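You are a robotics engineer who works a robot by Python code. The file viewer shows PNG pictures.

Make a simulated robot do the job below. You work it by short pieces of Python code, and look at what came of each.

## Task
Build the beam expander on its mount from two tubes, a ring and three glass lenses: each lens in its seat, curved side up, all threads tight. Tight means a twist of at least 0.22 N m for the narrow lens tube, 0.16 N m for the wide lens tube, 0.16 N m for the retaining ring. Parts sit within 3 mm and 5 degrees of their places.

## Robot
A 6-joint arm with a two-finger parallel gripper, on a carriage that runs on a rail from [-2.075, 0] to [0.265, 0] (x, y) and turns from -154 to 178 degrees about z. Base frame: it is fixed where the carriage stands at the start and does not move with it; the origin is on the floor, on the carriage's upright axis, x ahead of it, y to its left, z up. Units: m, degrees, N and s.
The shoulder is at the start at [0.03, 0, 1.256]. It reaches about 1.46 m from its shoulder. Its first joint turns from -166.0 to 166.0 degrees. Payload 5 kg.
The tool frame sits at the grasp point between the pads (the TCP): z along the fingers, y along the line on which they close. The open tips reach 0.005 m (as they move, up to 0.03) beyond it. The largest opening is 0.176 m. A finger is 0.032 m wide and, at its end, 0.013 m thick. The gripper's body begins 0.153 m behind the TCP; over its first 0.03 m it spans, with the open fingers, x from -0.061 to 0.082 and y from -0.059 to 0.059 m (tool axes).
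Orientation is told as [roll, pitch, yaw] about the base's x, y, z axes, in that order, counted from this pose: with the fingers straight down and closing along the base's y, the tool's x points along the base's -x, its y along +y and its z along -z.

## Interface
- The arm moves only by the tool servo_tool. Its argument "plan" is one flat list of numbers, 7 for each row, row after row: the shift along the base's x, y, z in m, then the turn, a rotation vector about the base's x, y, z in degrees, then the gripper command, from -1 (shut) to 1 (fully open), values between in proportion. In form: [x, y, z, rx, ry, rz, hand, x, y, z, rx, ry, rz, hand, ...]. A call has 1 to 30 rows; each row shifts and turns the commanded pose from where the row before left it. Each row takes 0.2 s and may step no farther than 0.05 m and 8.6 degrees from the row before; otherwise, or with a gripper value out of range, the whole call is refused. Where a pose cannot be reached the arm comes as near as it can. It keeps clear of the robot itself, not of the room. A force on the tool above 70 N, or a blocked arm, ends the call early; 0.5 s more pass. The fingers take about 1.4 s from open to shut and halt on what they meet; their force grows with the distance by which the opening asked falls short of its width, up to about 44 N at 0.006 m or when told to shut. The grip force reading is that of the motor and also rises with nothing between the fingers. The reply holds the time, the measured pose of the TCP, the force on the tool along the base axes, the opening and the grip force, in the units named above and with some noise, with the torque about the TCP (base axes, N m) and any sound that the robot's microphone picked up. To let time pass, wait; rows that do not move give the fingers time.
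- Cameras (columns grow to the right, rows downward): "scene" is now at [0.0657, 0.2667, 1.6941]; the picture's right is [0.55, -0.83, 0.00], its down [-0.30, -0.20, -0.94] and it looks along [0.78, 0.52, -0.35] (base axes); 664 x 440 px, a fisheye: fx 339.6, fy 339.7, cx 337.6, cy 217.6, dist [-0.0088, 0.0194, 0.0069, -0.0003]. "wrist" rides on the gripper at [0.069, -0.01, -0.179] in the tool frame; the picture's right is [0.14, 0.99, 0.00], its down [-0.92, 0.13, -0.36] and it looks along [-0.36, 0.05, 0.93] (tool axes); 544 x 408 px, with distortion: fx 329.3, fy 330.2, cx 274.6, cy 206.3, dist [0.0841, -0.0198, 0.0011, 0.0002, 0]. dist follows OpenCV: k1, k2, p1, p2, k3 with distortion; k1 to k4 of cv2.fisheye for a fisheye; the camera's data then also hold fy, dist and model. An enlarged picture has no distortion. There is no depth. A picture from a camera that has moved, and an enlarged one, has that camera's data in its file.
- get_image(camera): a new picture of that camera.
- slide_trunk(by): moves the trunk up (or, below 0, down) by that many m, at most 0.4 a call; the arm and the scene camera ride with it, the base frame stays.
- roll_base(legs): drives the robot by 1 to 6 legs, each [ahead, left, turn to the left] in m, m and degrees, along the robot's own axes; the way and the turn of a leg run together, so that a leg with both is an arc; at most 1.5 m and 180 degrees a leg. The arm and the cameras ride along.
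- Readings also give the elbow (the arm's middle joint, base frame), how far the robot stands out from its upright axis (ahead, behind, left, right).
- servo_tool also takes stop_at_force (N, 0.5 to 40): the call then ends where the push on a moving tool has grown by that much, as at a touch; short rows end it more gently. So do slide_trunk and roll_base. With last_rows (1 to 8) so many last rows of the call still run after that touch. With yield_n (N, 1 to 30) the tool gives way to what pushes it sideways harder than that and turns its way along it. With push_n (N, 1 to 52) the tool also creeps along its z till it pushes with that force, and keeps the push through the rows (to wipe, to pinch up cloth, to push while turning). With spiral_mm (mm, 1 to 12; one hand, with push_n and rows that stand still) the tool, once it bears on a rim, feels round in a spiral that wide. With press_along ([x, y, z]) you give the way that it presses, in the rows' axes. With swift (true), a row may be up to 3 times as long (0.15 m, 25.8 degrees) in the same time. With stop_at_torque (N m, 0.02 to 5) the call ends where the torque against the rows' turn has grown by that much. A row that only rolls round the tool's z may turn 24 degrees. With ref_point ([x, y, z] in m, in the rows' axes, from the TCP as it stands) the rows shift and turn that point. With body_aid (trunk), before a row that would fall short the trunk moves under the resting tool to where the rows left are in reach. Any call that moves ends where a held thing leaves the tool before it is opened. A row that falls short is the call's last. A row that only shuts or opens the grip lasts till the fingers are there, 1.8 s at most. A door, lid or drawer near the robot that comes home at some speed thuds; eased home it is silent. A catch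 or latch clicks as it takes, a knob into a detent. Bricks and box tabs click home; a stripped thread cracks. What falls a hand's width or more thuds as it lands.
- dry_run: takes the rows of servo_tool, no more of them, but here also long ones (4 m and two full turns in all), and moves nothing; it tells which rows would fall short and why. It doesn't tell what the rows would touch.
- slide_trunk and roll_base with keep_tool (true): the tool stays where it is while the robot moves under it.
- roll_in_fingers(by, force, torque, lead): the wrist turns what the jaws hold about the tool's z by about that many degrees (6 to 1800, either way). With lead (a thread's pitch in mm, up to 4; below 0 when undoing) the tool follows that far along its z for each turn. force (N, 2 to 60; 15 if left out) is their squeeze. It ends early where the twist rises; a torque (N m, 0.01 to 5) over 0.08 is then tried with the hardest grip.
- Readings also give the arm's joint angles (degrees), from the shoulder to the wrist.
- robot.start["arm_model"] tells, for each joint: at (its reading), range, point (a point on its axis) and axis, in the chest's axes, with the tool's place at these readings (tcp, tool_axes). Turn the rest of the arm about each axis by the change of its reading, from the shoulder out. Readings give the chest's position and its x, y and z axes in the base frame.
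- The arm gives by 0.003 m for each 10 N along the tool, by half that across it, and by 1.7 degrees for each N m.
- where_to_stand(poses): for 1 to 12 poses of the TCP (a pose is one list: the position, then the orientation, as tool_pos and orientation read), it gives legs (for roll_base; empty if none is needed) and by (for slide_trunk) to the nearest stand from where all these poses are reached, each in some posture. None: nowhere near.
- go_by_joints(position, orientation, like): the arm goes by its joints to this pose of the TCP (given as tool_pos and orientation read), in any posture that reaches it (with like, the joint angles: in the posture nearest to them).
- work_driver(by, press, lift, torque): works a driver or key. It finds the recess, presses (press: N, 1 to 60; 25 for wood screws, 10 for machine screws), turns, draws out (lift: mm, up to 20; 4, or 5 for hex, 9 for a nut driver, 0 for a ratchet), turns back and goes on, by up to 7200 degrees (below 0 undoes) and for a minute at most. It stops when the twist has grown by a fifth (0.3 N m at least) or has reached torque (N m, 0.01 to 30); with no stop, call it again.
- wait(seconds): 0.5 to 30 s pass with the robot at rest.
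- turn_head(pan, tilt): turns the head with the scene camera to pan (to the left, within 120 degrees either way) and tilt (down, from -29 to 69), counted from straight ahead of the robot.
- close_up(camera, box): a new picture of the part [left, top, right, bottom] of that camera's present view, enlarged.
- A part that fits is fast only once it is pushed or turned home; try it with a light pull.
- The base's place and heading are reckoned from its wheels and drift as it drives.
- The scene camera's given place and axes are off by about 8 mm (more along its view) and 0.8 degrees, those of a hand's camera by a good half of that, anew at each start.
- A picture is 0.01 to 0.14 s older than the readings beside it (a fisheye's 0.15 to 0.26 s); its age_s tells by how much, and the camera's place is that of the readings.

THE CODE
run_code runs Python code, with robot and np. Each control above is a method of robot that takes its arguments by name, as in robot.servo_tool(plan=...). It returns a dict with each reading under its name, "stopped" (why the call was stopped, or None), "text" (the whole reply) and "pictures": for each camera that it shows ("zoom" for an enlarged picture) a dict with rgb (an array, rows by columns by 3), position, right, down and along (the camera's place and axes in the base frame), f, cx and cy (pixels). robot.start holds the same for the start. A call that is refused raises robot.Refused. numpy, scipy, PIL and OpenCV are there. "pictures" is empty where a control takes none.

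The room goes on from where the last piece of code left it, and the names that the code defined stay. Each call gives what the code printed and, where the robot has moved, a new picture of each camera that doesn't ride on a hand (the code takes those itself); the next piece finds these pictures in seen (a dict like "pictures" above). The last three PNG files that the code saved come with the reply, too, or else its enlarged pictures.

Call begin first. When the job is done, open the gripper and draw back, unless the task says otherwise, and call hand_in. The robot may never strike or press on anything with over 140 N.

Request:
begin()

```text
The code runs in /workdir/runs/start0.
time_s: 0.0
tool_pos: [0.6283, -0.265, 1.2037]
orientation: [0.0, 0.0, 0.0]
force: [-0.1, 0.2, -0.4]
ft_torque: [0.01, -0.01, 0.01]
finger_gap: 0.1762
grasp_force: 0.1
joint angles: [23.9, 22.6, 0.0, 112.6, 0.0, 44.8, -23.9]
elbow: [0.2941, -0.1219, 1.8392]
trunk travel left (down, up): [-0.223, 0.127]
robot x, y, heading: [0.0004, 0.0003, 0.3]
stands out: [0.698, 2.305, 0.401, 0.386]
chest position: [-0.0001, -0.0002, 1.2563]
chest axes: [[1.0, 0.0, 0.0], [0.0, 1.0, 0.0], [0.0, 0.0, 1.0]]
head pan, tilt: [33.5, 20.7]
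at 0 s; pictures: scene
```

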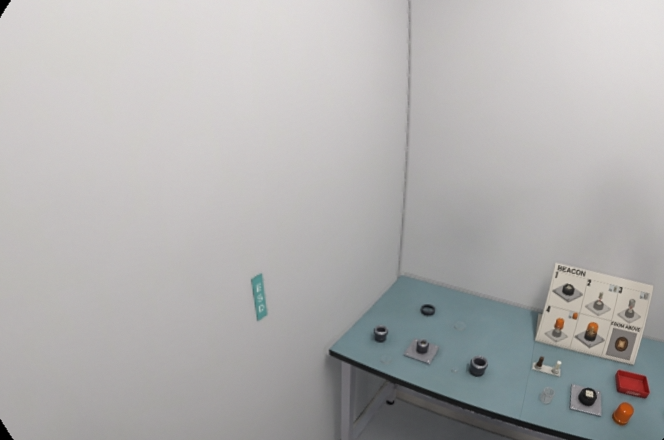

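```python
import json
print({k:v for k,v in robot.start.items() if k not in('pictures','text')})
print(robot.start['text'])
p=robot.start['pictures']['scene']
print({k:v for k,v in p.items() if k!='rgb'})
r=robot.turn_head(pan=0,tilt=45)
print(r['text'])
```

```text
{'stopped': None, 'time_s': 0.0, 'tool_pos': [0.6283, -0.265, 1.2037], 'orientation': [0.0, 0.0, 0.0], 'force': [-0.1, 0.2, -0.4], 'ft_torque': [0.01, -0.01, 0.01], 'finger_gap': 0.1762, 'grasp_force': 0.1, 'joint angles': [23.9, 22.6, 0.0, 112.6, 0.0, 44.8, -23.9], 'elbow': [0.2941, -0.1219, 1.8392], 'trunk travel left (down, up)': [-0.223, 0.127], 'robot x, y, heading': [0.0004, 0.0003, 0.3], 'stands out': [0.698, 2.305, 0.401, 0.386], 'chest position': [-0.0001, -0.0002, 1.2563], 'chest axes': [[1.0, 0.0, 0.0], [0.0, 1.0, 0.0], [0.0, 0.0, 1.0]], 'head pan, tilt': [33.5, 20.7], 'arm_model': {'at': [23.94, 22.6, 0.0, 112.62, -0.01, 44.78, -23.94], 'range': [[-164.0, 164.0], [-84.0, 118.0], [0.0, 0.0], [2.0, 147.0], [-164.0, 164.0], [-115.0, 115.0], [-172.0, 172.0]], 'point': [[0.03, 0.0, -0.178], [0.03, 0.0, 0.0], [0.0984, -0.0304, 0.1799], [0.2961, -0.1182, 0.5824], [0.4222, -0.1742, 0.5073], [0.6281, -0.2656, 0.2802], [0.6281, -0.2656, 0.2102]], 'axis': [[0.0, 0.0, -1.0], [0.4058, 0.9139, 0.0], [0.0, 0.0, 0.0], [0.4058, 0.9139, 0.0], [0.6438, -0.2859, -0.7098], [0.4057, 0.914, -0.0001], [-0.0001, -0.0001, -1.0]], 'slides': [False, False, False, False, False, False, False], 'tcp': [0.6281, -0.2656, -0.0528], 'tool_axes': [[-1.0, 0.0, 0.0001], [0.0, 1.0, -0.0001], [-0.0001, -0.0001, -1.0]]}}
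time_s: 0.0
tool_pos: [0.6283, -0.265, 1.2037]
orientation: [0.0, 0.0, 0.0]
force: [-0.1, 0.2, -0.4]
ft_torque: [0.01, -0.01, 0.01]
finger_gap: 0.1762
grasp_force: 0.1
joint angles: [23.9, 22.6, 0.0, 112.6, 0.0, 44.8, -23.9]
elbow: [0.2941, -0.1219, 1.8392]
trunk travel left (down, up): [-0.223, 0.127]
robot x, y, heading: [0.0004, 0.0003, 0.3]
stands out: [0.698, 2.305, 0.401, 0.386]
chest position: [-0.0001, -0.0002, 1.2563]
chest axes: [[1.0, 0.0, 0.0], [0.0, 1.0, 0.0], [0.0, 0.0, 1.0]]
head pan, tilt: [33.5, 20.7]
{'position': array([0.0657, 0.2667, 1.6941]), 'right': array([ 0.5517, -0.834 ,  0.    ]), 'down': array([-0.2955, -0.1955, -0.9351]), 'along': array([ 0.7799,  0.5159, -0.3543]), 'f': 339.6, 'cx': 337.6, 'cy': 217.6, 'fy': 339.7, 'dist': array([-0.0088,  0.0194,  0.0069, -0.0003]), 'model': 'fisheye', 'age_s': 0.213}
time_s: 1.4
tool_pos: [0.6283, -0.2651, 1.2037]
orientation: [0.0, 0.0, 0.0]
force: [-0.2, 0.7, 0.1]
ft_torque: [0.01, 0.04, 0.01]
finger_gap: 0.1762
grasp_force: 0.1
joint angles: [23.9, 22.6, 0.0, 112.6, 0.0, 44.8, -23.9]
elbow: [0.2941, -0.1219, 1.8392]
trunk travel left (down, up): [-0.223, 0.127]
robot x, y, heading: [0.0004, 0.0003, 0.3]
stands out: [0.698, 2.305, 0.338, 0.386]
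chest position: [-0.0001, -0.0002, 1.2563]
chest axes: [[1.0, 0.0, 0.0], [0.0, 1.0, 0.0], [0.0, 0.0, 1.0]]
head pan, tilt: [0.1, 45.0]
at 1 s; pictures: scene
```

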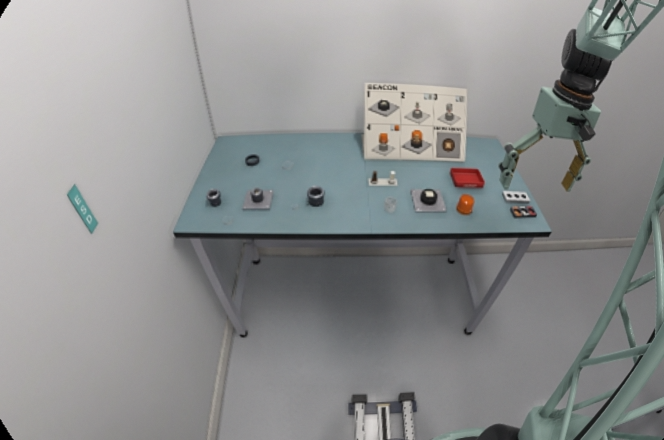

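```python
from PIL import Image
r=robot.close_up(camera='scene',box=[180,130,360,250])
z=r['pictures']['zoom']
print({k:v for k,v in z.items() if k!='rgb'}, z['rgb'].shape)
Image.fromarray(z['rgb']).save('a.png')
r=robot.close_up(camera='scene',box=[350,70,560,240])
Image.fromarray(r['pictures']['zoom']['rgb']).save('b.png')
print({k:v for k,v in seen['scene'].items() if k!='rgb'})
```

```text
{'position': array([0.0687, 0.2101, 1.653 ]), 'right': array([ 0.0012, -1.    ,  0.    ]), 'down': array([-0.7067, -0.0008, -0.7075]), 'along': array([ 0.7075,  0.0008, -0.7067]), 'f': 1142.4, 'cx': 586.8, 'cy': 435.9, 'age_s': 0.206} (664, 664, 3)
{'position': array([0.0687, 0.2101, 1.653 ]), 'right': array([ 0.0012, -1.    ,  0.    ]), 'down': array([-0.7067, -0.0008, -0.7075]), 'along': array([ 0.7075,  0.0008, -0.7067]), 'f': 339.6, 'cx': 337.6, 'cy': 217.6, 'fy': 339.7, 'dist': array([-0.0088,  0.0194,  0.0069, -0.0003]), 'model': 'fisheye', 'age_s': 0.206}
at 1 s; pictures: a.png, b.png
```

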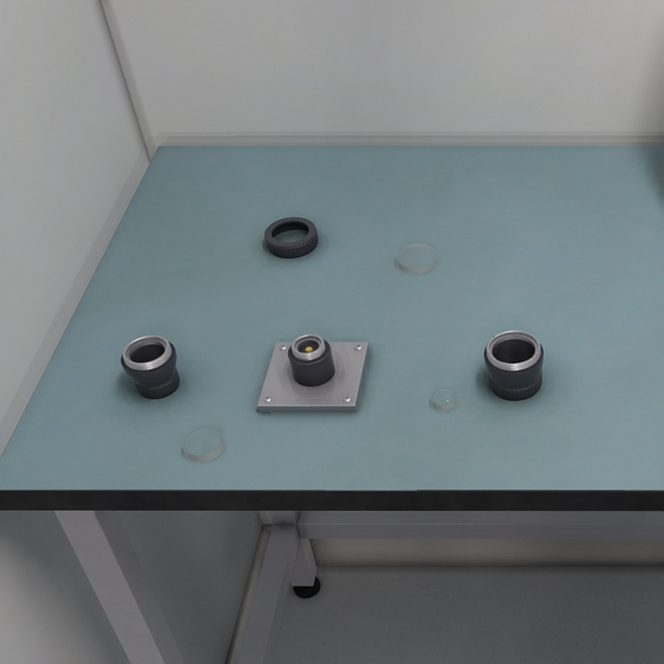

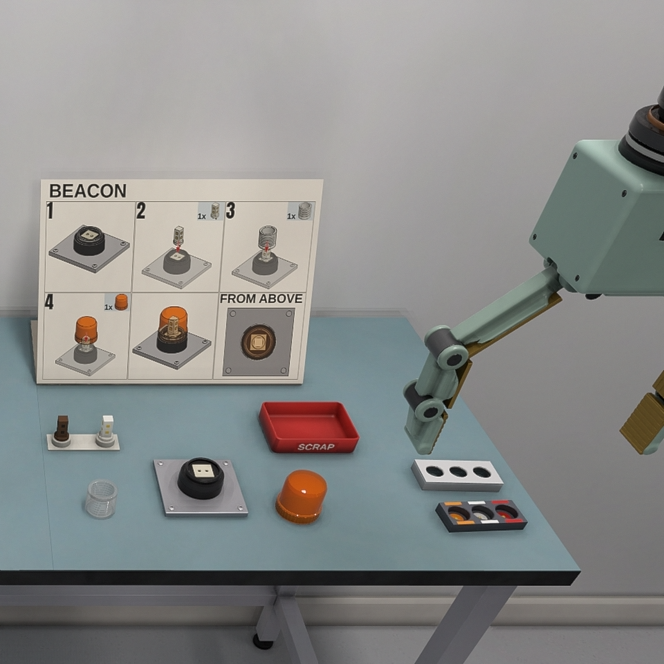

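```python
import cv2
def cam(p): return {k:v for k,v in p.items() if k!='rgb'}
def ray(p,u,v):
    f=p['f']; fy=p.get('fy',f)
    if 'dist' in p and p.get('model')=='fisheye':
        K=np.array([[f,0,p['cx']],[0,fy,p['cy']],[0,0,1]])
        x,y=cv2.fisheye.undistortPoints(np.array([[[u,v]]],float),K,np.array(p['dist'],float))[0,0]
    elif 'dist' in p:
        K=np.array([[f,0,p['cx']],[0,fy,p['cy']],[0,0,1]])
        x,y=cv2.undistortPoints(np.array([[[u,v]]],float),K,np.array(p['dist'],float))[0,0]
    else:
        x=(u-p['cx'])/f; y=(v-p['cy'])/fy
    d=np.array(p['right'])*x+np.array(p['down'])*y+np.array(p['along'])
    return np.array(p['position']),d/np.linalg.norm(d)
def onz(p,u,v,z):
    o,d=ray(p,u,v); return o+d*(z-o[2])/d[2]
def proj(p,P):
    P=np.atleast_2d(P)-np.array(p['position'])
    c=np.stack([P@p['right'],P@p['down'],P@p['along']],1)
    f=p['f']; fy=p.get('fy',f)
    K=np.array([[f,0,p['cx']],[0,fy,p['cy']],[0,0,1]])
    if 'dist' in p and p.get('model')=='fisheye':
        return cv2.fisheye.projectPoints(c[None],np.zeros(3),np.zeros(3),K,np.array(p['dist'],float))[0].reshape(-1,2)
    if 'dist' in p:
        return cv2.projectPoints(c,np.zeros(3),np.zeros(3),K,np.array(p['dist'],float))[0].reshape(-1,2)
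    return np.stack([c[:,0]/c[:,2]*f+p['cx'],c[:,1]/c[:,2]*fy+p['cy']],1)
def tri(obs):
    A=np.zeros((3,3));b=np.zeros(3)
    for p,u,v in obs:
        o,d=ray(p,u,v); M=np.eye(3)-np.outer(d,d); A+=M;b+=M@o
    return np.linalg.solve(A,b)
def save(p,n): Image.fromarray(p['rgb'] if isinstance(p,dict) else p).save(n)
def zoom(c,box,n=None):
    z=robot.close_up(camera=c,box=[int(b) for b in box])['pictures']['zoom']
    if n: save(z,n)
    return z
Z0=zoom('scene',[180,130,360,250])
za=zoom('scene',[195,170,285,235],'a.png')
zb=zoom('scene',[235,140,315,190],'b.png')
zc=zoom('scene',[270,175,340,235],'c.png')
for z in (za,zb,zc): print(cam(z))
for zt in (0.7,0.75,0.8,0.85,0.9):
    print(zt,onz(Z0,312,405,zt),onz(Z0,259,407,zt),onz(Z0,356,405,zt),onz(Z0,159,146,zt),onz(Z0,0,490,zt))
```

```text
{'position': array([0.0687, 0.2101, 1.653 ]), 'right': array([ 0.0012, -1.    ,  0.    ]), 'down': array([-0.7067, -0.0008, -0.7075]), 'along': array([ 0.7075,  0.0008, -0.7067]), 'f': 2262.1, 'cx': 1017.6, 'cy': 440.0, 'age_s': 0.206}
{'position': array([0.0687, 0.2101, 1.653 ]), 'right': array([ 0.0012, -1.    ,  0.    ]), 'down': array([-0.7067, -0.0008, -0.7075]), 'along': array([ 0.7075,  0.0008, -0.7067]), 'f': 2477.0, 'cx': 808.3, 'cy': 730.8, 'age_s': 0.206}
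{'position': array([0.0687, 0.2101, 1.653 ]), 'right': array([ 0.0012, -1.    ,  0.    ]), 'down': array([-0.7067, -0.0008, -0.7075]), 'along': array([ 0.7075,  0.0008, -0.7067]), 'f': 2477.0, 'cx': 574.2, 'cy': 425.9, 'age_s': 0.206}
0.7 [1.07542773 0.54464893 0.7       ] [1.07182861 0.60823374 0.7       ] [1.07549179 0.49126449 0.7       ] [1.67110226 0.88888635 0.7       ] [0.93571184 0.87240323 0.7       ]
0.75 [1.02260885 0.52709652 0.75      ] [1.01919856 0.5873453  0.75      ] [1.02266955 0.47651294 0.75      ] [1.58703079 0.85327321 0.75      ] [0.89022329 0.83765489 0.75      ]
0.8 [0.96978998 0.50954411 0.8       ] [0.96656852 0.56645686 0.8       ] [0.96984732 0.46176139 0.8       ] [1.50295932 0.81766008 0.8       ] [0.84473473 0.80290656 0.8       ]
0.85 [0.91697111 0.4919917  0.85      ] [0.91393848 0.54556841 0.85      ] [0.91702508 0.44700984 0.85      ] [1.41888785 0.78204694 0.85      ] [0.79924618 0.76815823 0.85      ]
0.9 [0.86415223 0.47443929 0.9       ] [0.86130844 0.52467997 0.9       ] [0.86420285 0.4322583  0.9       ] [1.33481637 0.74643381 0.9       ] [0.75375762 0.7334099  0.9       ]
at 1 s; pictures: a.png, b.png, c.png
```

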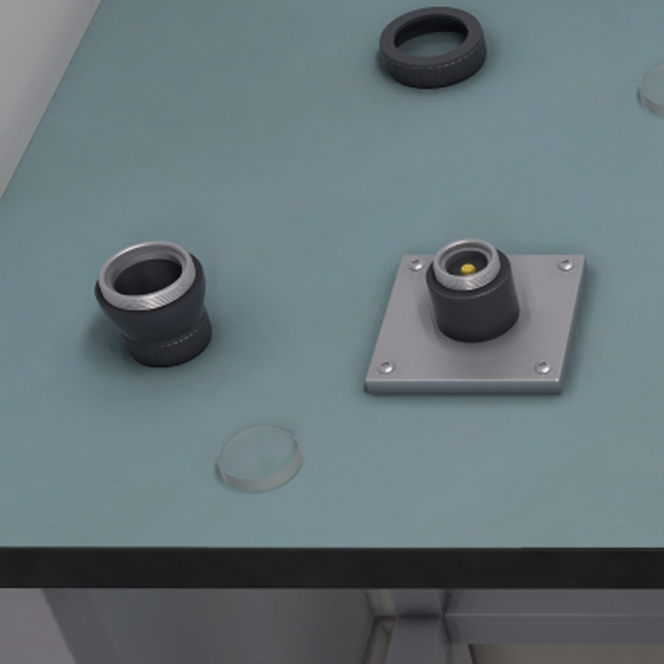

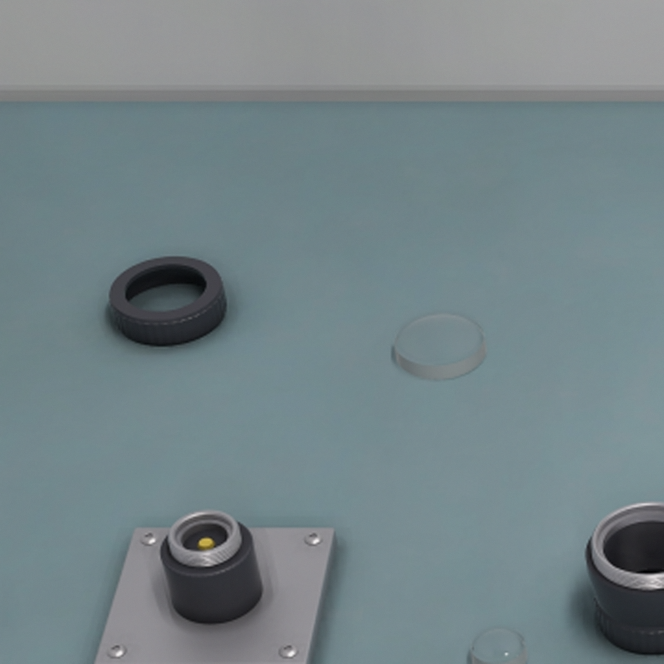

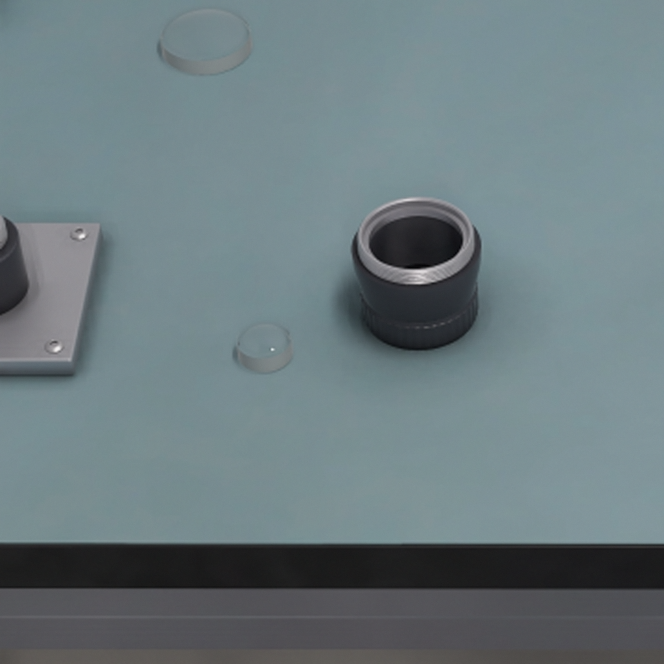

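```python
r=robot.roll_base(legs=[[0.255,0,0]])
print(r['text'])
r=robot.turn_head(pan=20,tilt=48)
print(r['text'])
```

```text
time_s: 3.5
tool_pos: [0.8785, -0.2657, 1.2032]
orientation: [0.0, 0.0, 0.0]
force: [-0.2, 1.1, 0.2]
ft_torque: [0.04, 0.06, 0.01]
finger_gap: 0.1762
grasp_force: 0.1
joint angles: [23.9, 22.6, 0.0, 112.6, 0.0, 44.8, -23.9]
elbow: [0.5455, -0.118, 1.8393]
trunk travel left (down, up): [-0.223, 0.127]
robot x, y, heading: [0.2498, -0.0013, 0.3]
stands out: [0.698, 2.555, 0.338, 0.386]
chest position: [0.2504, 0.0001, 1.257]
chest axes: [[1.0, 0.0001, -0.0001], [-0.0001, 1.0, 0.0], [0.0001, 0.0, 1.0]]
head pan, tilt: [0.1, 45.0]
time_s: 4.7
tool_pos: [0.8796, -0.2652, 1.2034]
orientation: [0.0, 0.0, 0.0]
force: [0.2, 0.3, 1.3]
ft_torque: [0.02, -0.01, 0.0]
finger_gap: 0.1762
grasp_force: 0.1
joint angles: [23.9, 22.6, 0.0, 112.6, 0.0, 44.8, -23.9]
elbow: [0.5462, -0.1172, 1.8385]
trunk travel left (down, up): [-0.223, 0.127]
robot x, y, heading: [0.2522, 0.003, 0.1]
stands out: [0.698, 2.556, 0.378, 0.386]
chest position: [0.2509, 0.0001, 1.2571]
chest axes: [[1.0, 0.0001, 0.0], [-0.0001, 1.0, 0.0], [0.0, 0.0, 1.0]]
head pan, tilt: [20.1, 47.9]
at 5 s; pictures: scene
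```

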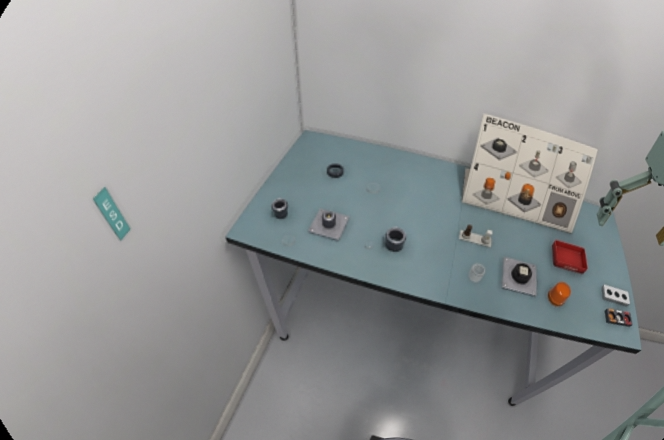

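```python
Z1=zoom('scene',[260,140,420,280],'a.png')
print(cam(Z1))
for i in range(3):
    r=robot.wait(seconds=0.5); print(r['tool_pos'],r['robot x, y, heading'],r['chest position'],r['force'],r['ft_torque'])
```

```text
{'position': array([0.3115, 0.2394, 1.6484]), 'right': array([ 0.343 , -0.9393,  0.    ]), 'down': array([-0.6973, -0.2546, -0.67  ]), 'along': array([ 0.6294,  0.2298, -0.7423]), 'f': 1357.3, 'cx': 321.3, 'cy': 364.0, 'age_s': 0.198}
[0.8796, -0.2652, 1.2034] [0.2522, 0.003, 0.1] [0.2509, 0.0001, 1.2571] [0.1, -0.6, 0.4] [-0.03, -0.02, -0.01]
[0.8796, -0.2652, 1.2034] [0.2522, 0.003, 0.1] [0.2509, 0.0001, 1.2571] [0.4, 0.2, 0.9] [0.04, -0.03, -0.01]
[0.8796, -0.2652, 1.2034] [0.2522, 0.003, 0.1] [0.2509, 0.0001, 1.2571] [0.5, 0.3, 0.4] [-0.01, 0.0, 0.02]
at 6 s; pictures: scene, a.png
```

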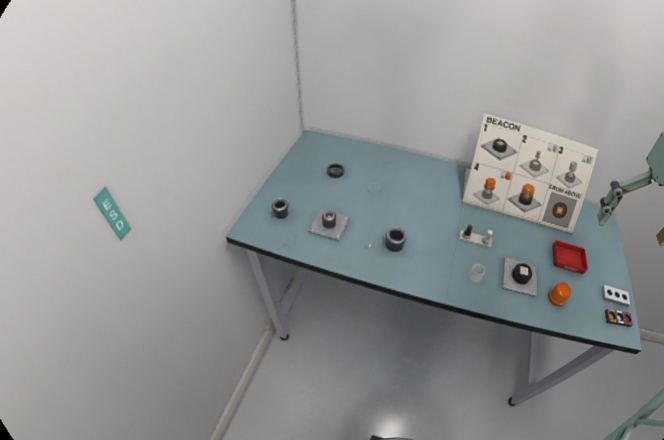

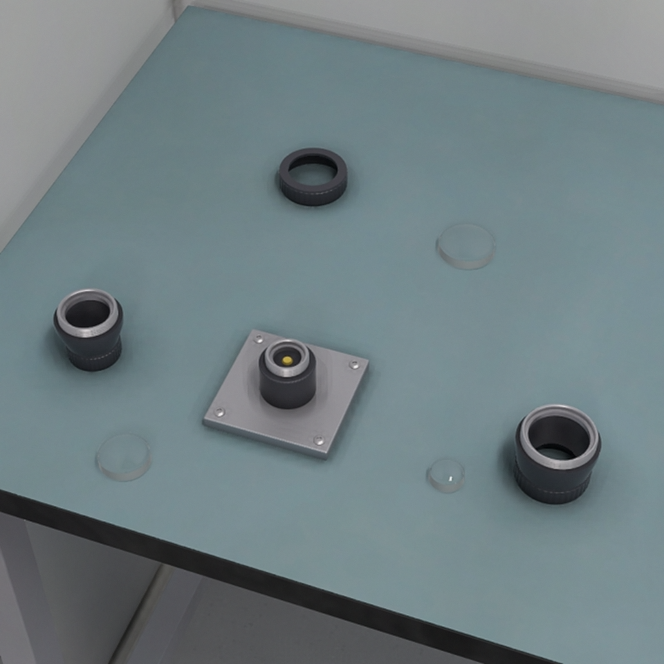

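```python
pts={'scr_fl':((268,400),(220,412)),'scr_fr':((346,400),(319,440)),'scr_bl':((283,348),(259,339)),'scr_br':((358,348),(354,365)),
'yellow':((309,349),(287,360)),'narrow_top':((146,352),(87,311)),'wide_top':((514,348),(558,435)),'ring_top':((291,231),(313,169)),
'L_big':((416,256),(466,243)),'L_mid':((204,442),(123,453)),'L_small':((443,397),(447,472)),'corner':((159,146),(188,6))}
for k,(a,b) in pts.items():
    print(k,tri([(Z0,*a),(Z1,*b)]).round(4))
```

```text
scr_fl [0.8902 0.5277 0.8826]
scr_fr [0.892  0.451  0.8807]
scr_bl [0.9671 0.5273 0.8841]
scr_br [0.9671 0.4499 0.8839]
yellow [0.9248 0.4872 0.9189]
narrow_top [0.9164 0.6442 0.9225]
wide_top [0.9209 0.2855 0.923 ]
ring_top [1.1551 0.5518 0.8985]
L_big [1.1284 0.4076 0.8826]
L_mid [0.8276 0.5754 0.8872]
L_small [0.8957 0.3555 0.8812]
corner [1.3591 0.7595 0.887 ]
at 6 s; pictures: none, as the robot has not moved
```

```python
from scipy.spatial.transform import Rotation as Rot
R0=np.diag([-1.,1,-1])
S={'r':r,'hand':1.0}
def Rof(o): return Rot.from_euler('xyz',o,degrees=True).as_matrix()
def hcmd(g): return float(np.clip(g/0.176*2-1,-1,1))
def brief(r):
    s='t=%.1f pos=%s ori=%s F=%s T=%s gap=%.4f gf=%.1f J=%s'%(r['time_s'],r['tool_pos'],r['orientation'],r['force'],r['ft_torque'],r['finger_gap'],r['grasp_force'],r['joint angles'])
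    if r['stopped']: s+=' STOPPED: '+str(r['stopped'])
    ex=[k for k in r if k not in ('time_s','tool_pos','orientation','force','ft_torque','finger_gap','grasp_force','joint angles','stopped','text','pictures','elbow','trunk travel left (down, up)','robot x, y, heading','stands out','chest position','chest axes','head pan, tilt')]
    for k in ex: s+=' | %s: %s'%(k,r[k])
    print(s)
def servo(rows,quiet=False,**kw):
    r=robot.servo_tool(plan=[float(x) for row in rows for x in row],**kw)
    S['r']=r; S['hand']=rows[-1][6]
    if not quiet: brief(r)
    return r
def now():
    S['r']=robot.wait(seconds=0.5); return S['r']
def mkrows(d,rv,hand,step=0.04,astep=8):
    n=int(max(1,np.ceil(np.linalg.norm(d)/step),np.ceil(np.linalg.norm(rv)/astep)))
    return [list(np.array(d)/n)+list(np.array(rv)/n)+[hand]]*n
def go(pos=None,ori=None,gap=None,step=0.04,astep=8,quiet=False,settle=1,**kw):
    r=S['r']; p=np.array(r['tool_pos'])
    if pos is None: pos=p
    pos=np.array([p[i] if pos[i] is None else pos[i] for i in range(3)],float)
    rv=np.zeros(3) if ori is None else Rot.from_matrix(Rof(ori)@Rof(r['orientation']).T).as_rotvec(degrees=True)
    hand=S['hand'] if gap is None else hcmd(gap)
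    rows=mkrows(pos-p,rv,hand,step,astep)+[[0,0,0,0,0,0,hand]]*settle
    while rows:
        r=servo(rows[:30],quiet=True,**kw); rows=rows[30:]
        if r['stopped']: break
    if not quiet: brief(r)
    return r
def rel(d,rv=(0,0,0),gap=None,step=0.04,astep=8,settle=0,**kw):
    hand=S['hand'] if gap is None else hcmd(gap)
    return servo(mkrows(d,rv,hand,step,astep)+[[0,0,0,0,0,0,hand]]*settle,**kw)
def wrist(n=None):
    p=robot.get_image(camera='wrist')['pictures']['wrist']
    if n: save(p,n)
    return p
d=robot.dry_run(plan=[0.0,0.75,-0.05,0,0,0,0])
print(d['text'])
print(robot.where_to_stand(poses=[[1.155,0.552,0.9,0,0,0],[1.155,0.552,1.05,0,0,0],[0.92,0.645,0.9,0,0,0],[0.925,0.487,1.1,0,0,0]])['text'])
```

```text
every row is in reach
legs: []
by: 0.0
at 6 s; pictures: scene
```

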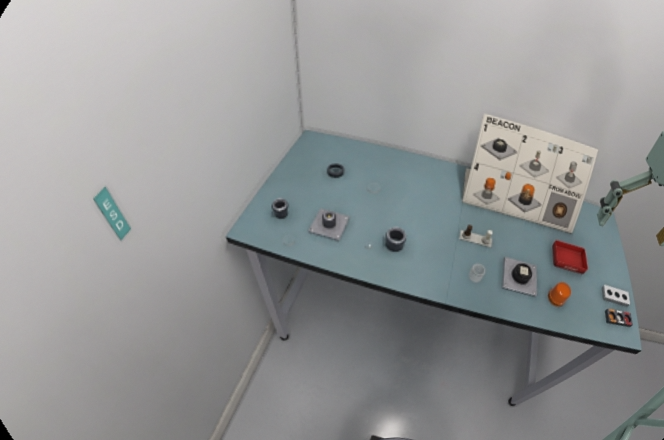

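```python
now()
go([0.88,0.2,1.2],gap=0.08)
go([0.90,0.487,1.12])
W1=wrist('a.png'); print(cam(W1))
```

```text
t=9.8 pos=[0.8791, 0.2012, 1.1995] ori=[-0.1, 0.1, 0.3] F=[-0.5, -0.1, -0.1] T=[-0.05, 0.0, -0.01] gap=0.0800 gf=0.1 J=[-18.5, 21.2, 0.0, 115.8, -0.1, 43.0, 18.4] | joints allow a turn about the tool's z of: [150.0, -190.0]
t=12.1 pos=[0.8987, 0.485, 1.119] ori=[0.0, 0.0, 0.2] F=[0.7, -0.5, -0.5] T=[0.0, -0.02, 0.03] gap=0.0800 gf=0.0 J=[-38.2, 36.3, 0.0, 98.6, 0.0, 45.0, 38.1] | joints allow a turn about the tool's z of: [130.0, -210.0]
{'position': array([0.8295, 0.4771, 1.3003]), 'right': array([-0.1408,  0.99  , -0.0012]), 'down': array([0.9224, 0.1315, 0.3632]), 'along': array([ 0.3597,  0.05  , -0.9317]), 'f': 329.3, 'cx': 274.6, 'cy': 206.3, 'fy': 330.2, 'dist': array([ 0.0841, -0.0198,  0.0011,  0.0002,  0.    ]), 'model': 'radial', 'age_s': 0.078}
at 12 s; pictures: scene, a.png
```

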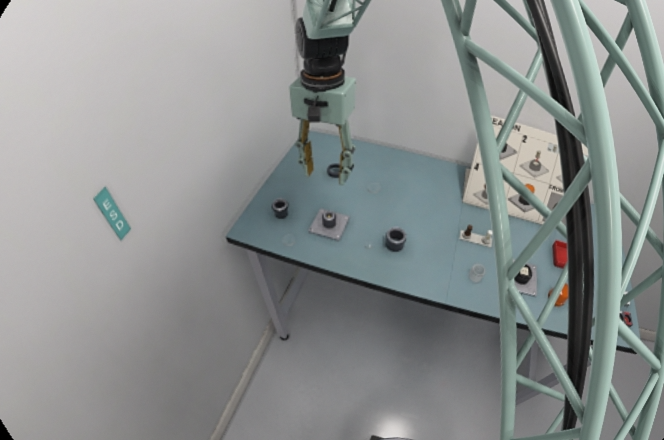

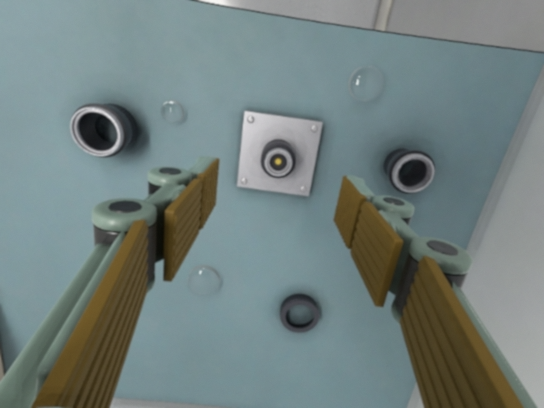

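```python
def zoomat(P,half=45,n=None,c='wrist',base=None):
    p=base if base is not None else robot.get_image(camera=c)['pictures'][c]
    u,v=proj(p,np.array(P,float))[0]
    H,W=p['rgb'].shape[:2]
    u=np.clip(u,half,W-half); v=np.clip(v,half,H-half)
    z=zoom(c,[u-half,v-half,u+half,v+half],n)
    z['tool_pos']=S['r']['tool_pos']; z['ori']=S['r']['orientation']
    return z
M=np.array([0.925,0.487,0.9])
CAL=[]
def calshot():
    now()
    z=zoomat(M,half=75); CAL.append(z); return z
z=calshot(); save(z,'a.png'); print(cam(z),z['rgb'].shape)
go([0.925,0.487,1.03],[0,0,0],gap=0.12)
z=calshot(); save(z,'b.png'); print(cam(z))
wrist('c.png')
```

```text
{'position': array([0.8295, 0.477 , 1.3003]), 'right': array([-1.409e-01,  9.900e-01, -3.000e-04]), 'down': array([0.9224, 0.1313, 0.3633]), 'along': array([ 0.3597,  0.0509, -0.9317]), 'f': 909.0, 'cx': 281.7, 'cy': 330.5, 'age_s': 0.089, 'tool_pos': [0.8988, 0.485, 1.1189], 'ori': [0.2, 0.0, 0.1]} (410, 544, 3)
t=13.9 pos=[0.9255, 0.4887, 1.031] ori=[-0.1, 0.1, 0.2] F=[0.5, 0.2, -0.8] T=[-0.01, 0.02, -0.01] gap=0.1197 gf=0.0 J=[-37.1, 43.1, 0.0, 97.6, 0.0, 39.4, 37.1] | joints allow a turn about the tool's z of: [130.0, -210.0]
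{'position': array([0.8563, 0.4795, 1.2093]), 'right': array([-1.383e-01,  9.904e-01, -4.000e-04]), 'down': array([0.9234, 0.1291, 0.3615]), 'along': array([ 0.3581,  0.0496, -0.9324]), 'f': 909.4, 'cx': 279.0, 'cy': 341.6, 'age_s': 0.076, 'tool_pos': [0.9254, 0.4886, 1.0312], 'ori': [-0.1, 0.0, 0.2]}
at 14 s; pictures: scene, a.png, b.png, c.png
```

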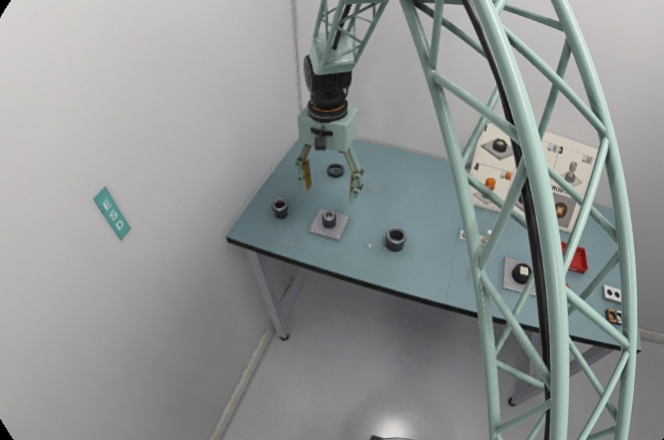

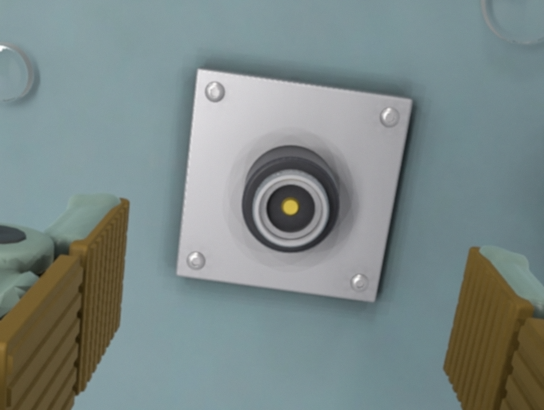

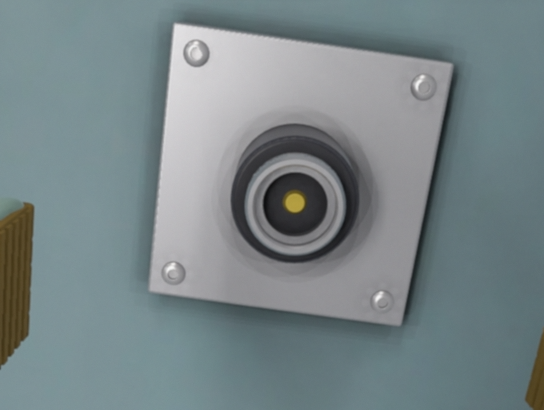

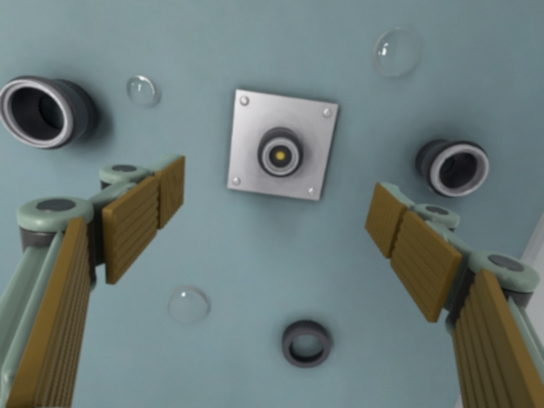

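```python
def toolrel(z):
    R=Rof(z['ori'])@R0
    return (R.T@(z['position']-np.array(z['tool_pos']))).round(4),(R.T@z['along']).round(4),(R.T@z['right']).round(4)
for z in CAL: print(toolrel(z))
go(gap=0.08,settle=4); z=calshot(); print(z['tool_pos'],toolrel(z))
go(gap=0.176,settle=6); z=calshot(); print(z['tool_pos'],toolrel(z))
go(gap=0.12,settle=4)
for yaw in (-90,-45,45,90,135,180):
    if yaw==45: go([0.925,0.487,1.03],[0,0,0],quiet=True)
    go([0.925,0.487,1.03],[0,0,yaw],quiet=True)
    z=calshot(); print(z['tool_pos'],z['ori'],toolrel(z))
save(z,'a.png')
```

```text
(array([ 0.0693, -0.0072, -0.1814]), array([-0.3598,  0.047 ,  0.9319]), array([0.1392, 0.9902, 0.0038]))
(array([ 0.0691, -0.0092, -0.1781]), array([-0.3583,  0.05  ,  0.9323]), array([ 0.1348,  0.9909, -0.0013]))
t=15.9 pos=[0.9254, 0.4886, 1.0312] ori=[-0.1, 0.0, 0.2] F=[0.5, 0.1, 0.1] T=[0.02, 0.03, -0.03] gap=0.0801 gf=0.0 J=[-37.1, 43.1, 0.0, 97.7, -0.1, 39.3, 37.1] | mean force: [-0.07, 0.14, -0.13] | joints allow a turn about the tool's z of: [130.0, -210.0]
[0.9254, 0.4886, 1.0312] (array([ 0.0691, -0.0092, -0.1781]), array([-0.3583,  0.05  ,  0.9322]), array([ 0.1348,  0.9908, -0.0013]))
t=19.0 pos=[0.9254, 0.4886, 1.0312] ori=[-0.1, 0.0, 0.2] F=[-0.2, 0.8, 0.1] T=[-0.01, 0.0, -0.01] gap=0.1761 gf=0.1 J=[-37.1, 43.1, 0.0, 97.7, -0.1, 39.3, 37.1] | mean force: [-0.01, 0.11, 0.17] | joints allow a turn about the tool's z of: [130.0, -210.0]
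[0.9254, 0.4886, 1.0312] (array([ 0.0691, -0.0092, -0.1781]), array([-0.3583,  0.05  ,  0.9322]), array([ 0.1348,  0.9908, -0.0013]))
t=21.3 pos=[0.9255, 0.4886, 1.0312] ori=[-0.1, 0.0, 0.2] F=[-0.2, 0.1, -0.4] T=[0.0, 0.02, -0.03] gap=0.1200 gf=0.0 J=[-37.1, 43.1, 0.0, 97.7, -0.1, 39.3, 37.1] | mean force: [0.0, 0.1, 0.1] | joints allow a turn about the tool's z of: [130.0, -210.0]
[0.926, 0.4862, 1.0316] [0.0, 0.0, -90.2] (array([ 0.0702, -0.0097, -0.1786]), array([-0.3591,  0.0487,  0.932 ]), array([0.1368, 0.9906, 0.0011]))
[0.9242, 0.4872, 1.0274] [-0.1, 0.0, -45.2] (array([ 0.0689, -0.0107, -0.1803]), array([-0.3588,  0.0499,  0.9321]), array([ 0.1377,  0.9904, -0.    ]))
[0.9249, 0.4863, 1.029] [0.1, 0.0, 45.1] (array([ 0.0695, -0.0072, -0.1798]), array([-0.3579,  0.0482,  0.9326]), array([0.1362, 0.9906, 0.001 ]))
[0.9259, 0.4892, 1.0304] [0.0, 0.0, 90.0] (array([ 0.0717, -0.009 , -0.1798]), array([-0.3602,  0.051 ,  0.9315]), array([ 1.385e-01,  9.904e-01, -7.000e-04]))
[0.9247, 0.4843, 1.0306] [0.1, 0.0, 135.0] (array([ 0.0693, -0.0102, -0.1786]), array([-0.3587,  0.0489,  0.9322]), array([1.367e-01, 9.907e-01, 6.000e-04]))
[0.9256, 0.4871, 1.0286] [0.2, 0.0, 179.8] (array([ 0.0675, -0.0109, -0.1794]), array([-0.3583,  0.049 ,  0.9323]), array([0.1389, 0.9903, 0.0015]))
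at 37 s; pictures: scene, a.png
```

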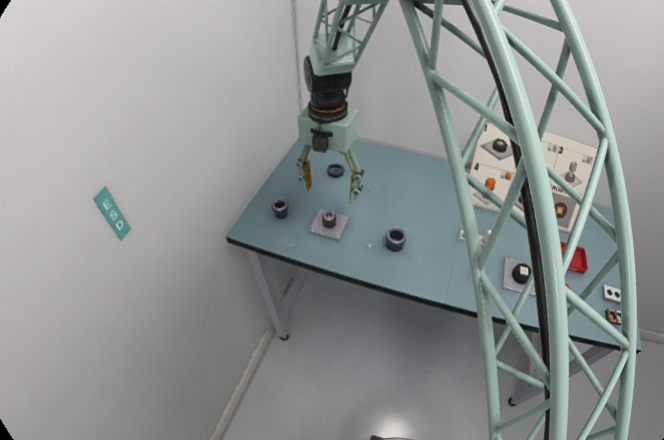

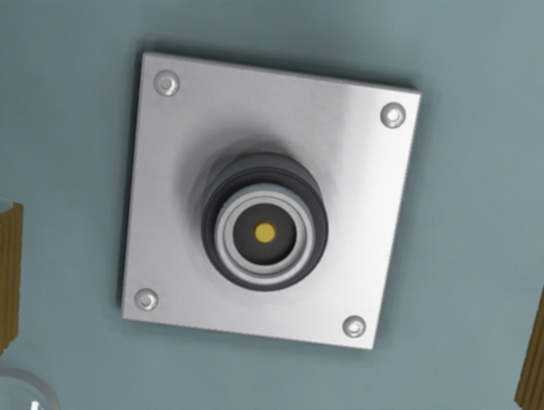

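```python
def camR(z): return np.stack([z['right'],z['down'],z['along']],1)
for z in CAL:
    print(z['position'],z['tool_pos'],z['ori'],z['along'],z['right'], z['f'],z['cx'],z['cy'])
def yellow(z):
    im=z['rgb'].astype(float)
    m=((im[...,0]+im[...,1])/2-im[...,2]>70)&(im[...,1]>130)
    n,l,st,c=cv2.connectedComponentsWithStats(m.astype(np.uint8))
    g=proj(z,[0.925,0.487,0.915])[0]
    i=min([k for k in range(1,n) if st[k,4]>40],key=lambda k:np.linalg.norm(c[k]-g))
    return c[i],st[i,4]
for z in CAL: print(yellow(z))
ims=[z['rgb'] for z in CAL[4:10]]
save(np.vstack([np.hstack(ims[:3]),np.hstack(ims[3:])]),'a.png')
```

```text
[0.8295 0.477  1.3003] [0.8988, 0.485, 1.1189] [0.2, 0.0, 0.1] [ 0.3597  0.0509 -0.9317] [-1.409e-01  9.900e-01 -3.000e-04] 909.0 281.7 330.5
[0.8563 0.4795 1.2093] [0.9254, 0.4886, 1.0312] [-0.1, 0.0, 0.2] [ 0.3581  0.0496 -0.9324] [-1.383e-01  9.904e-01 -4.000e-04] 909.4 279.0 341.6
[0.8563 0.4795 1.2093] [0.9254, 0.4886, 1.0312] [-0.1, 0.0, 0.2] [ 0.3581  0.0496 -0.9323] [-1.383e-01  9.903e-01 -4.000e-04] 909.4 279.0 341.6
[0.8563 0.4795 1.2093] [0.9254, 0.4886, 1.0312] [-0.1, 0.0, 0.2] [ 0.3581  0.0496 -0.9323] [-1.383e-01  9.903e-01 -4.000e-04] 909.4 279.0 341.6
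[0.9165 0.5564 1.2102] [0.926, 0.4862, 1.0316] [0.0, 0.0, -90.2] [ 0.0474 -0.3593 -0.932 ] [ 0.9911  0.1333 -0.0011] 909.4 273.7 341.6
[0.8683 0.5288 1.2077] [0.9242, 0.4872, 1.0274] [-0.1, 0.0, -45.2] [ 0.2871 -0.2206 -0.9322] [ 0.6057  0.7956 -0.0017] 909.4 268.1 338.8
[0.8812 0.4318 1.2088] [0.9249, 0.4863, 1.029] [0.1, 0.0, 45.1] [ 0.2173  0.2887 -0.9325] [-7.978e-01  6.028e-01  7.000e-04] 909.4 279.0 338.8
[0.9349 0.4175 1.2102] [0.9259, 0.4892, 1.0304] [0.0, 0.0, 90.0] [-0.051   0.3602 -0.9315] [-9.904e-01 -1.385e-01  7.000e-04] 909.4 273.7 341.6
[0.9811 0.4427 1.2092] [0.9247, 0.4843, 1.0306] [0.1, 0.0, 135.0] [-0.2894  0.2179 -0.9321] [-0.6039 -0.7972  0.0011] 909.0 279.0 336.0
[0.9931 0.4984 1.208 ] [0.9256, 0.4871, 1.0286] [0.2, 0.0, 179.8] [-0.3585 -0.051  -0.9321] [ 0.1354 -0.9908  0.002 ] 909.4 268.1 341.6
(array([289.99404762, 206.68452381]), np.int32(168))
(array([294.44186047, 202.46124031]), np.int32(258))
(array([294.46816479, 202.27715356]), np.int32(267))
(array([294.44106464, 202.27756654]), np.int32(263))
(array([266.17748918, 204.94372294]), np.int32(231))
(array([275.97833935, 200.32490975]), np.int32(277))
(array([303.53703704, 215.17407407]), np.int32(270))
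(array([294.27857143, 228.01428571]), np.int32(280))
(array([282.344, 231.672]), np.int32(250))
(array([264.54330709, 232.54724409]), np.int32(254))
at 37 s; pictures: a.png
```

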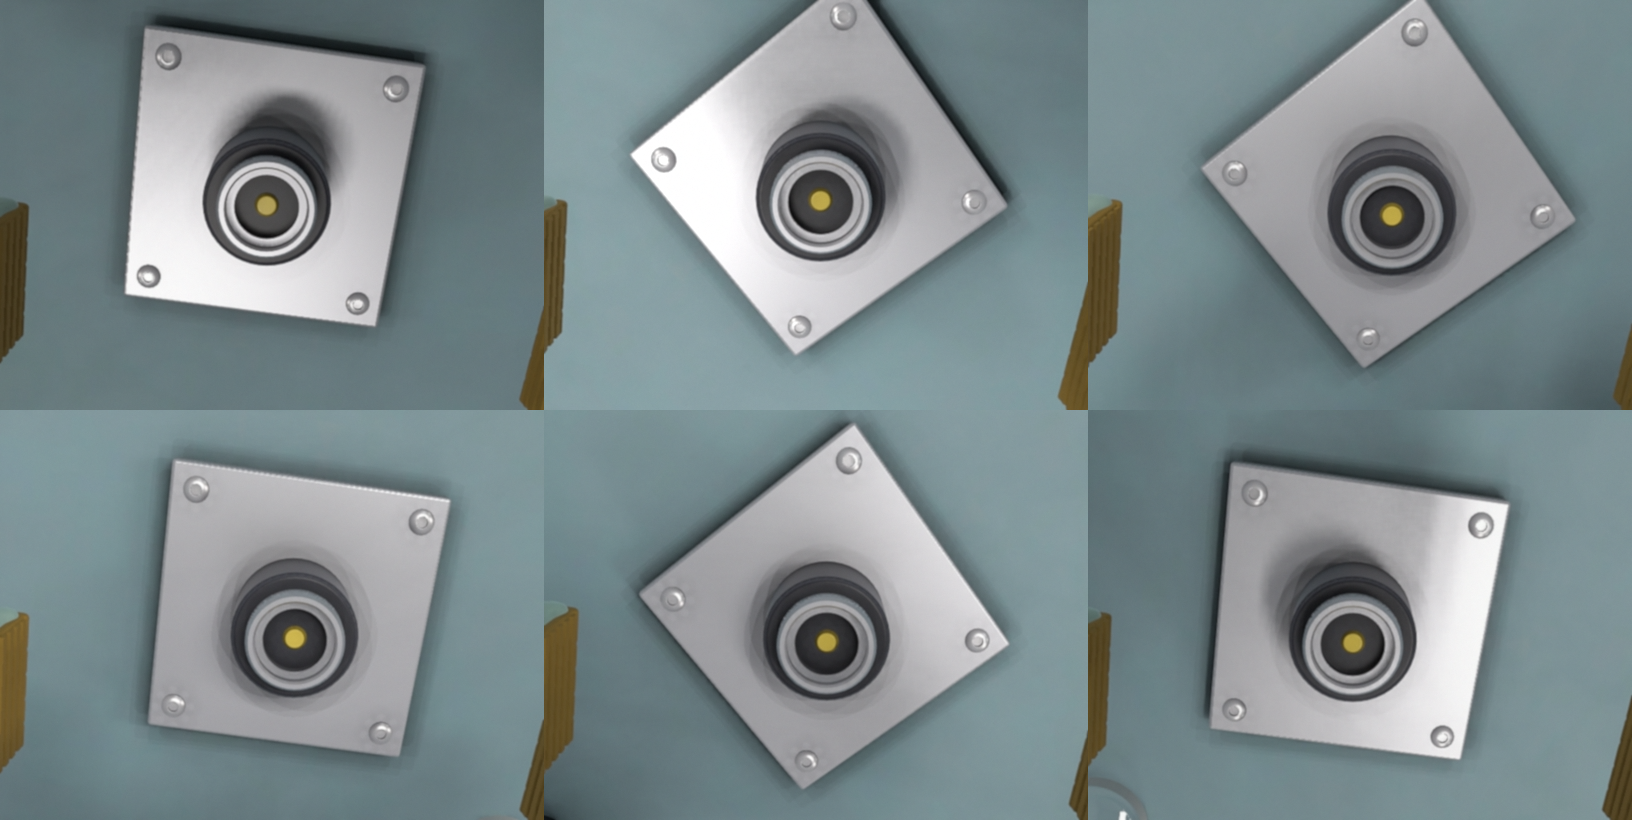

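```python
Rs=[ (Rof(z['ori'])@R0).T@camR(z) for z in CAL]
RCT=Rot.from_matrix(np.array(Rs)).mean().as_matrix()   # nominal camera axes in tool
PCT=np.array([0.0693,-0.0096,-0.1793])
print(RCT.round(4))
def orth(R):
    u,s,vt=np.linalg.svd(R); return u@vt
def tool_from(p):
    R=orth(camR(p))@RCT.T
    return np.array(p['position'])-R@PCT,R
def pose():
    p=wrist(); t,R=tool_from(p)
    S['p']=p
    return t,Rot.from_matrix(R@R0.T).as_euler('xyz',degrees=True)
def go(pos=None,ori=None,gap=None,step=0.04,astep=8,quiet=False,settle=1,**kw):
    p,o=pose()
    if pos is None: pos=p
    pos=np.array([p[i] if pos[i] is None else pos[i] for i in range(3)],float)
    rv=np.zeros(3) if ori is None else Rot.from_matrix(Rof(ori)@Rof(o).T).as_rotvec(degrees=True)
    hand=S['hand'] if gap is None else hcmd(gap)
    rows=mkrows(pos-p,rv,hand,step,astep)+[[0,0,0,0,0,0,hand]]*settle
    while rows:
        r=servo(rows[:30],quiet=True,**kw); rows=rows[30:]
        if r['stopped']: print('STOP',r['stopped']); break
    if not quiet:
        brief(r); p,o=pose(); print('   cam pose',p.round(4),o.round(2))
    return r
for z in CAL: print(tool_from(z)[0].round(4))
views=[([0.925,0.487,0.98],[0,0,170]),([0.925,0.487,0.98],[0,0,90]),([0.925,0.487,0.98],[0,0,0]),([0.925,0.487,0.98],[0,0,-90]),
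([0.925,0.42,1.05],[0,0,-60]),([0.85,0.487,1.03],[0,0,0]),([0.80,0.44,1.0],[0,0,0]),([0.99,0.487,1.03],[0,0,0]),([0.97,0.40,1.03],[0,0,0]),([0.97,0.57,1.03],[0,0,0]),
([0.925,0.487,1.0],[0,-20,0]),([0.925,0.487,1.0],[0,15,0]),([0.925,0.487,1.0],[15,0,0]),([0.925,0.487,1.0],[-15,0,0]),([0.925,0.487,1.2],[0,0,0])]
for P,o in views:
    go(P,o,quiet=True); z=calshot(); p,oo=pose()
    try: y=yellow(z)
    except Exception as e: y=None
    print(P,o,p.round(4),oo.round(2),y)
```

```text
[[ 1.368e-01 -9.233e-01 -3.588e-01]
 [ 9.906e-01  1.277e-01  4.930e-02]
 [ 3.000e-04 -3.621e-01  9.321e-01]]
[0.899  0.4869 1.1211]
[0.9255 0.4892 1.03  ]
[0.9255 0.4892 1.03  ]
[0.9255 0.4892 1.03  ]
[0.9257 0.487  1.0309]
[0.9238 0.4862 1.0284]
[0.9231 0.4876 1.0294]
[0.925  0.4871 1.031 ]
[0.9251 0.4847 1.0299]
[0.9238 0.4885 1.0287]
[0.925, 0.487, 0.98] [0, 0, 170] [0.9251 0.4848 0.9814] [-1.200e-01 -1.100e-01  1.703e+02] (array([269.4852071 , 246.38757396]), np.int32(338))
[0.925, 0.487, 0.98] [0, 0, 90] [0.9269 0.4894 0.9794] [-1.300e-01 -3.000e-02  8.988e+01] (array([296.25745257, 238.38482385]), np.int32(369))
[0.925, 0.487, 0.98] [0, 0, 0] [0.9251 0.4862 0.9788] [ 0.02  0.19 -0.13] (array([295.90364583, 209.43229167]), np.int32(384))
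[0.925, 0.487, 0.98] [0, 0, -90] [0.9243 0.4858 0.9813] [ -0.17   0.18 -89.75] None
[0.925, 0.42, 1.05] [0, 0, -60] [0.9246 0.4209 1.0487] [  0.14  -0.31 -60.25] (array([282.66239316, 189.9017094 ]), np.int32(234))
[0.85, 0.487, 1.03] [0, 0, 0] [0.8504 0.4879 1.0324] [ 0.21  0.04 -0.02] (array([288.79104478, 219.53731343]), np.int32(201))
[0.8, 0.44, 1.0] [0, 0, 0] [0.7992 0.4399 0.9987] [-0.08  0.17 -0.05] (array([300.31481481, 235.43981481]), np.int32(216))
[0.99, 0.487, 1.03] [0, 0, 0] [0.9914 0.4874 1.0292] [-0.06 -0.01  0.06] (array([300.56202532, 188.98481013]), np.int32(395))
[0.97, 0.4, 1.03] [0, 0, 0] [0.9692 0.3995 1.0312] [-0.03 -0.04 -0.05] (array([316.31271478, 200.64261168]), np.int32(291))
[0.97, 0.57, 1.03] [0, 0, 0] [0.9676 0.5701 1.0297] [ 0.07 -0.01  0.06] (array([279.18412698, 186.01904762]), np.int32(315))
[0.925, 0.487, 1.0] [0, -20, 0] [0.9298 0.4858 1.0025] [-1.000e-02 -2.031e+01  9.000e-02] (array([290.76966292, 226.28651685]), np.int32(356))
[0.925, 0.487, 1.0] [0, 15, 0] [0.9238 0.4893 0.999 ] [1.100e-01 1.523e+01 1.000e-02] (array([301.        , 194.63636364]), np.int32(341))
[0.925, 0.487, 1.0] [15, 0, 0] [0.9237 0.486  0.9996] [14.63  0.18  0.04] (array([311.01045296, 204.40069686]), np.int32(287))
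[0.925, 0.487, 1.0] [-15, 0, 0] [0.9251 0.4873 0.9994] [-14.91  -0.19  -0.21] (array([285.40294118, 201.44705882]), np.int32(340))
[0.925, 0.487, 1.2] [0, 0, 0] [0.9254 0.4883 1.1996] [-0.09 -0.07  0.2 ] (array([286.92035398, 202.19469027]), np.int32(113))
at 70 s; pictures: scene, 146_zoom.png, 152_zoom.png, 158_zoom.png
```

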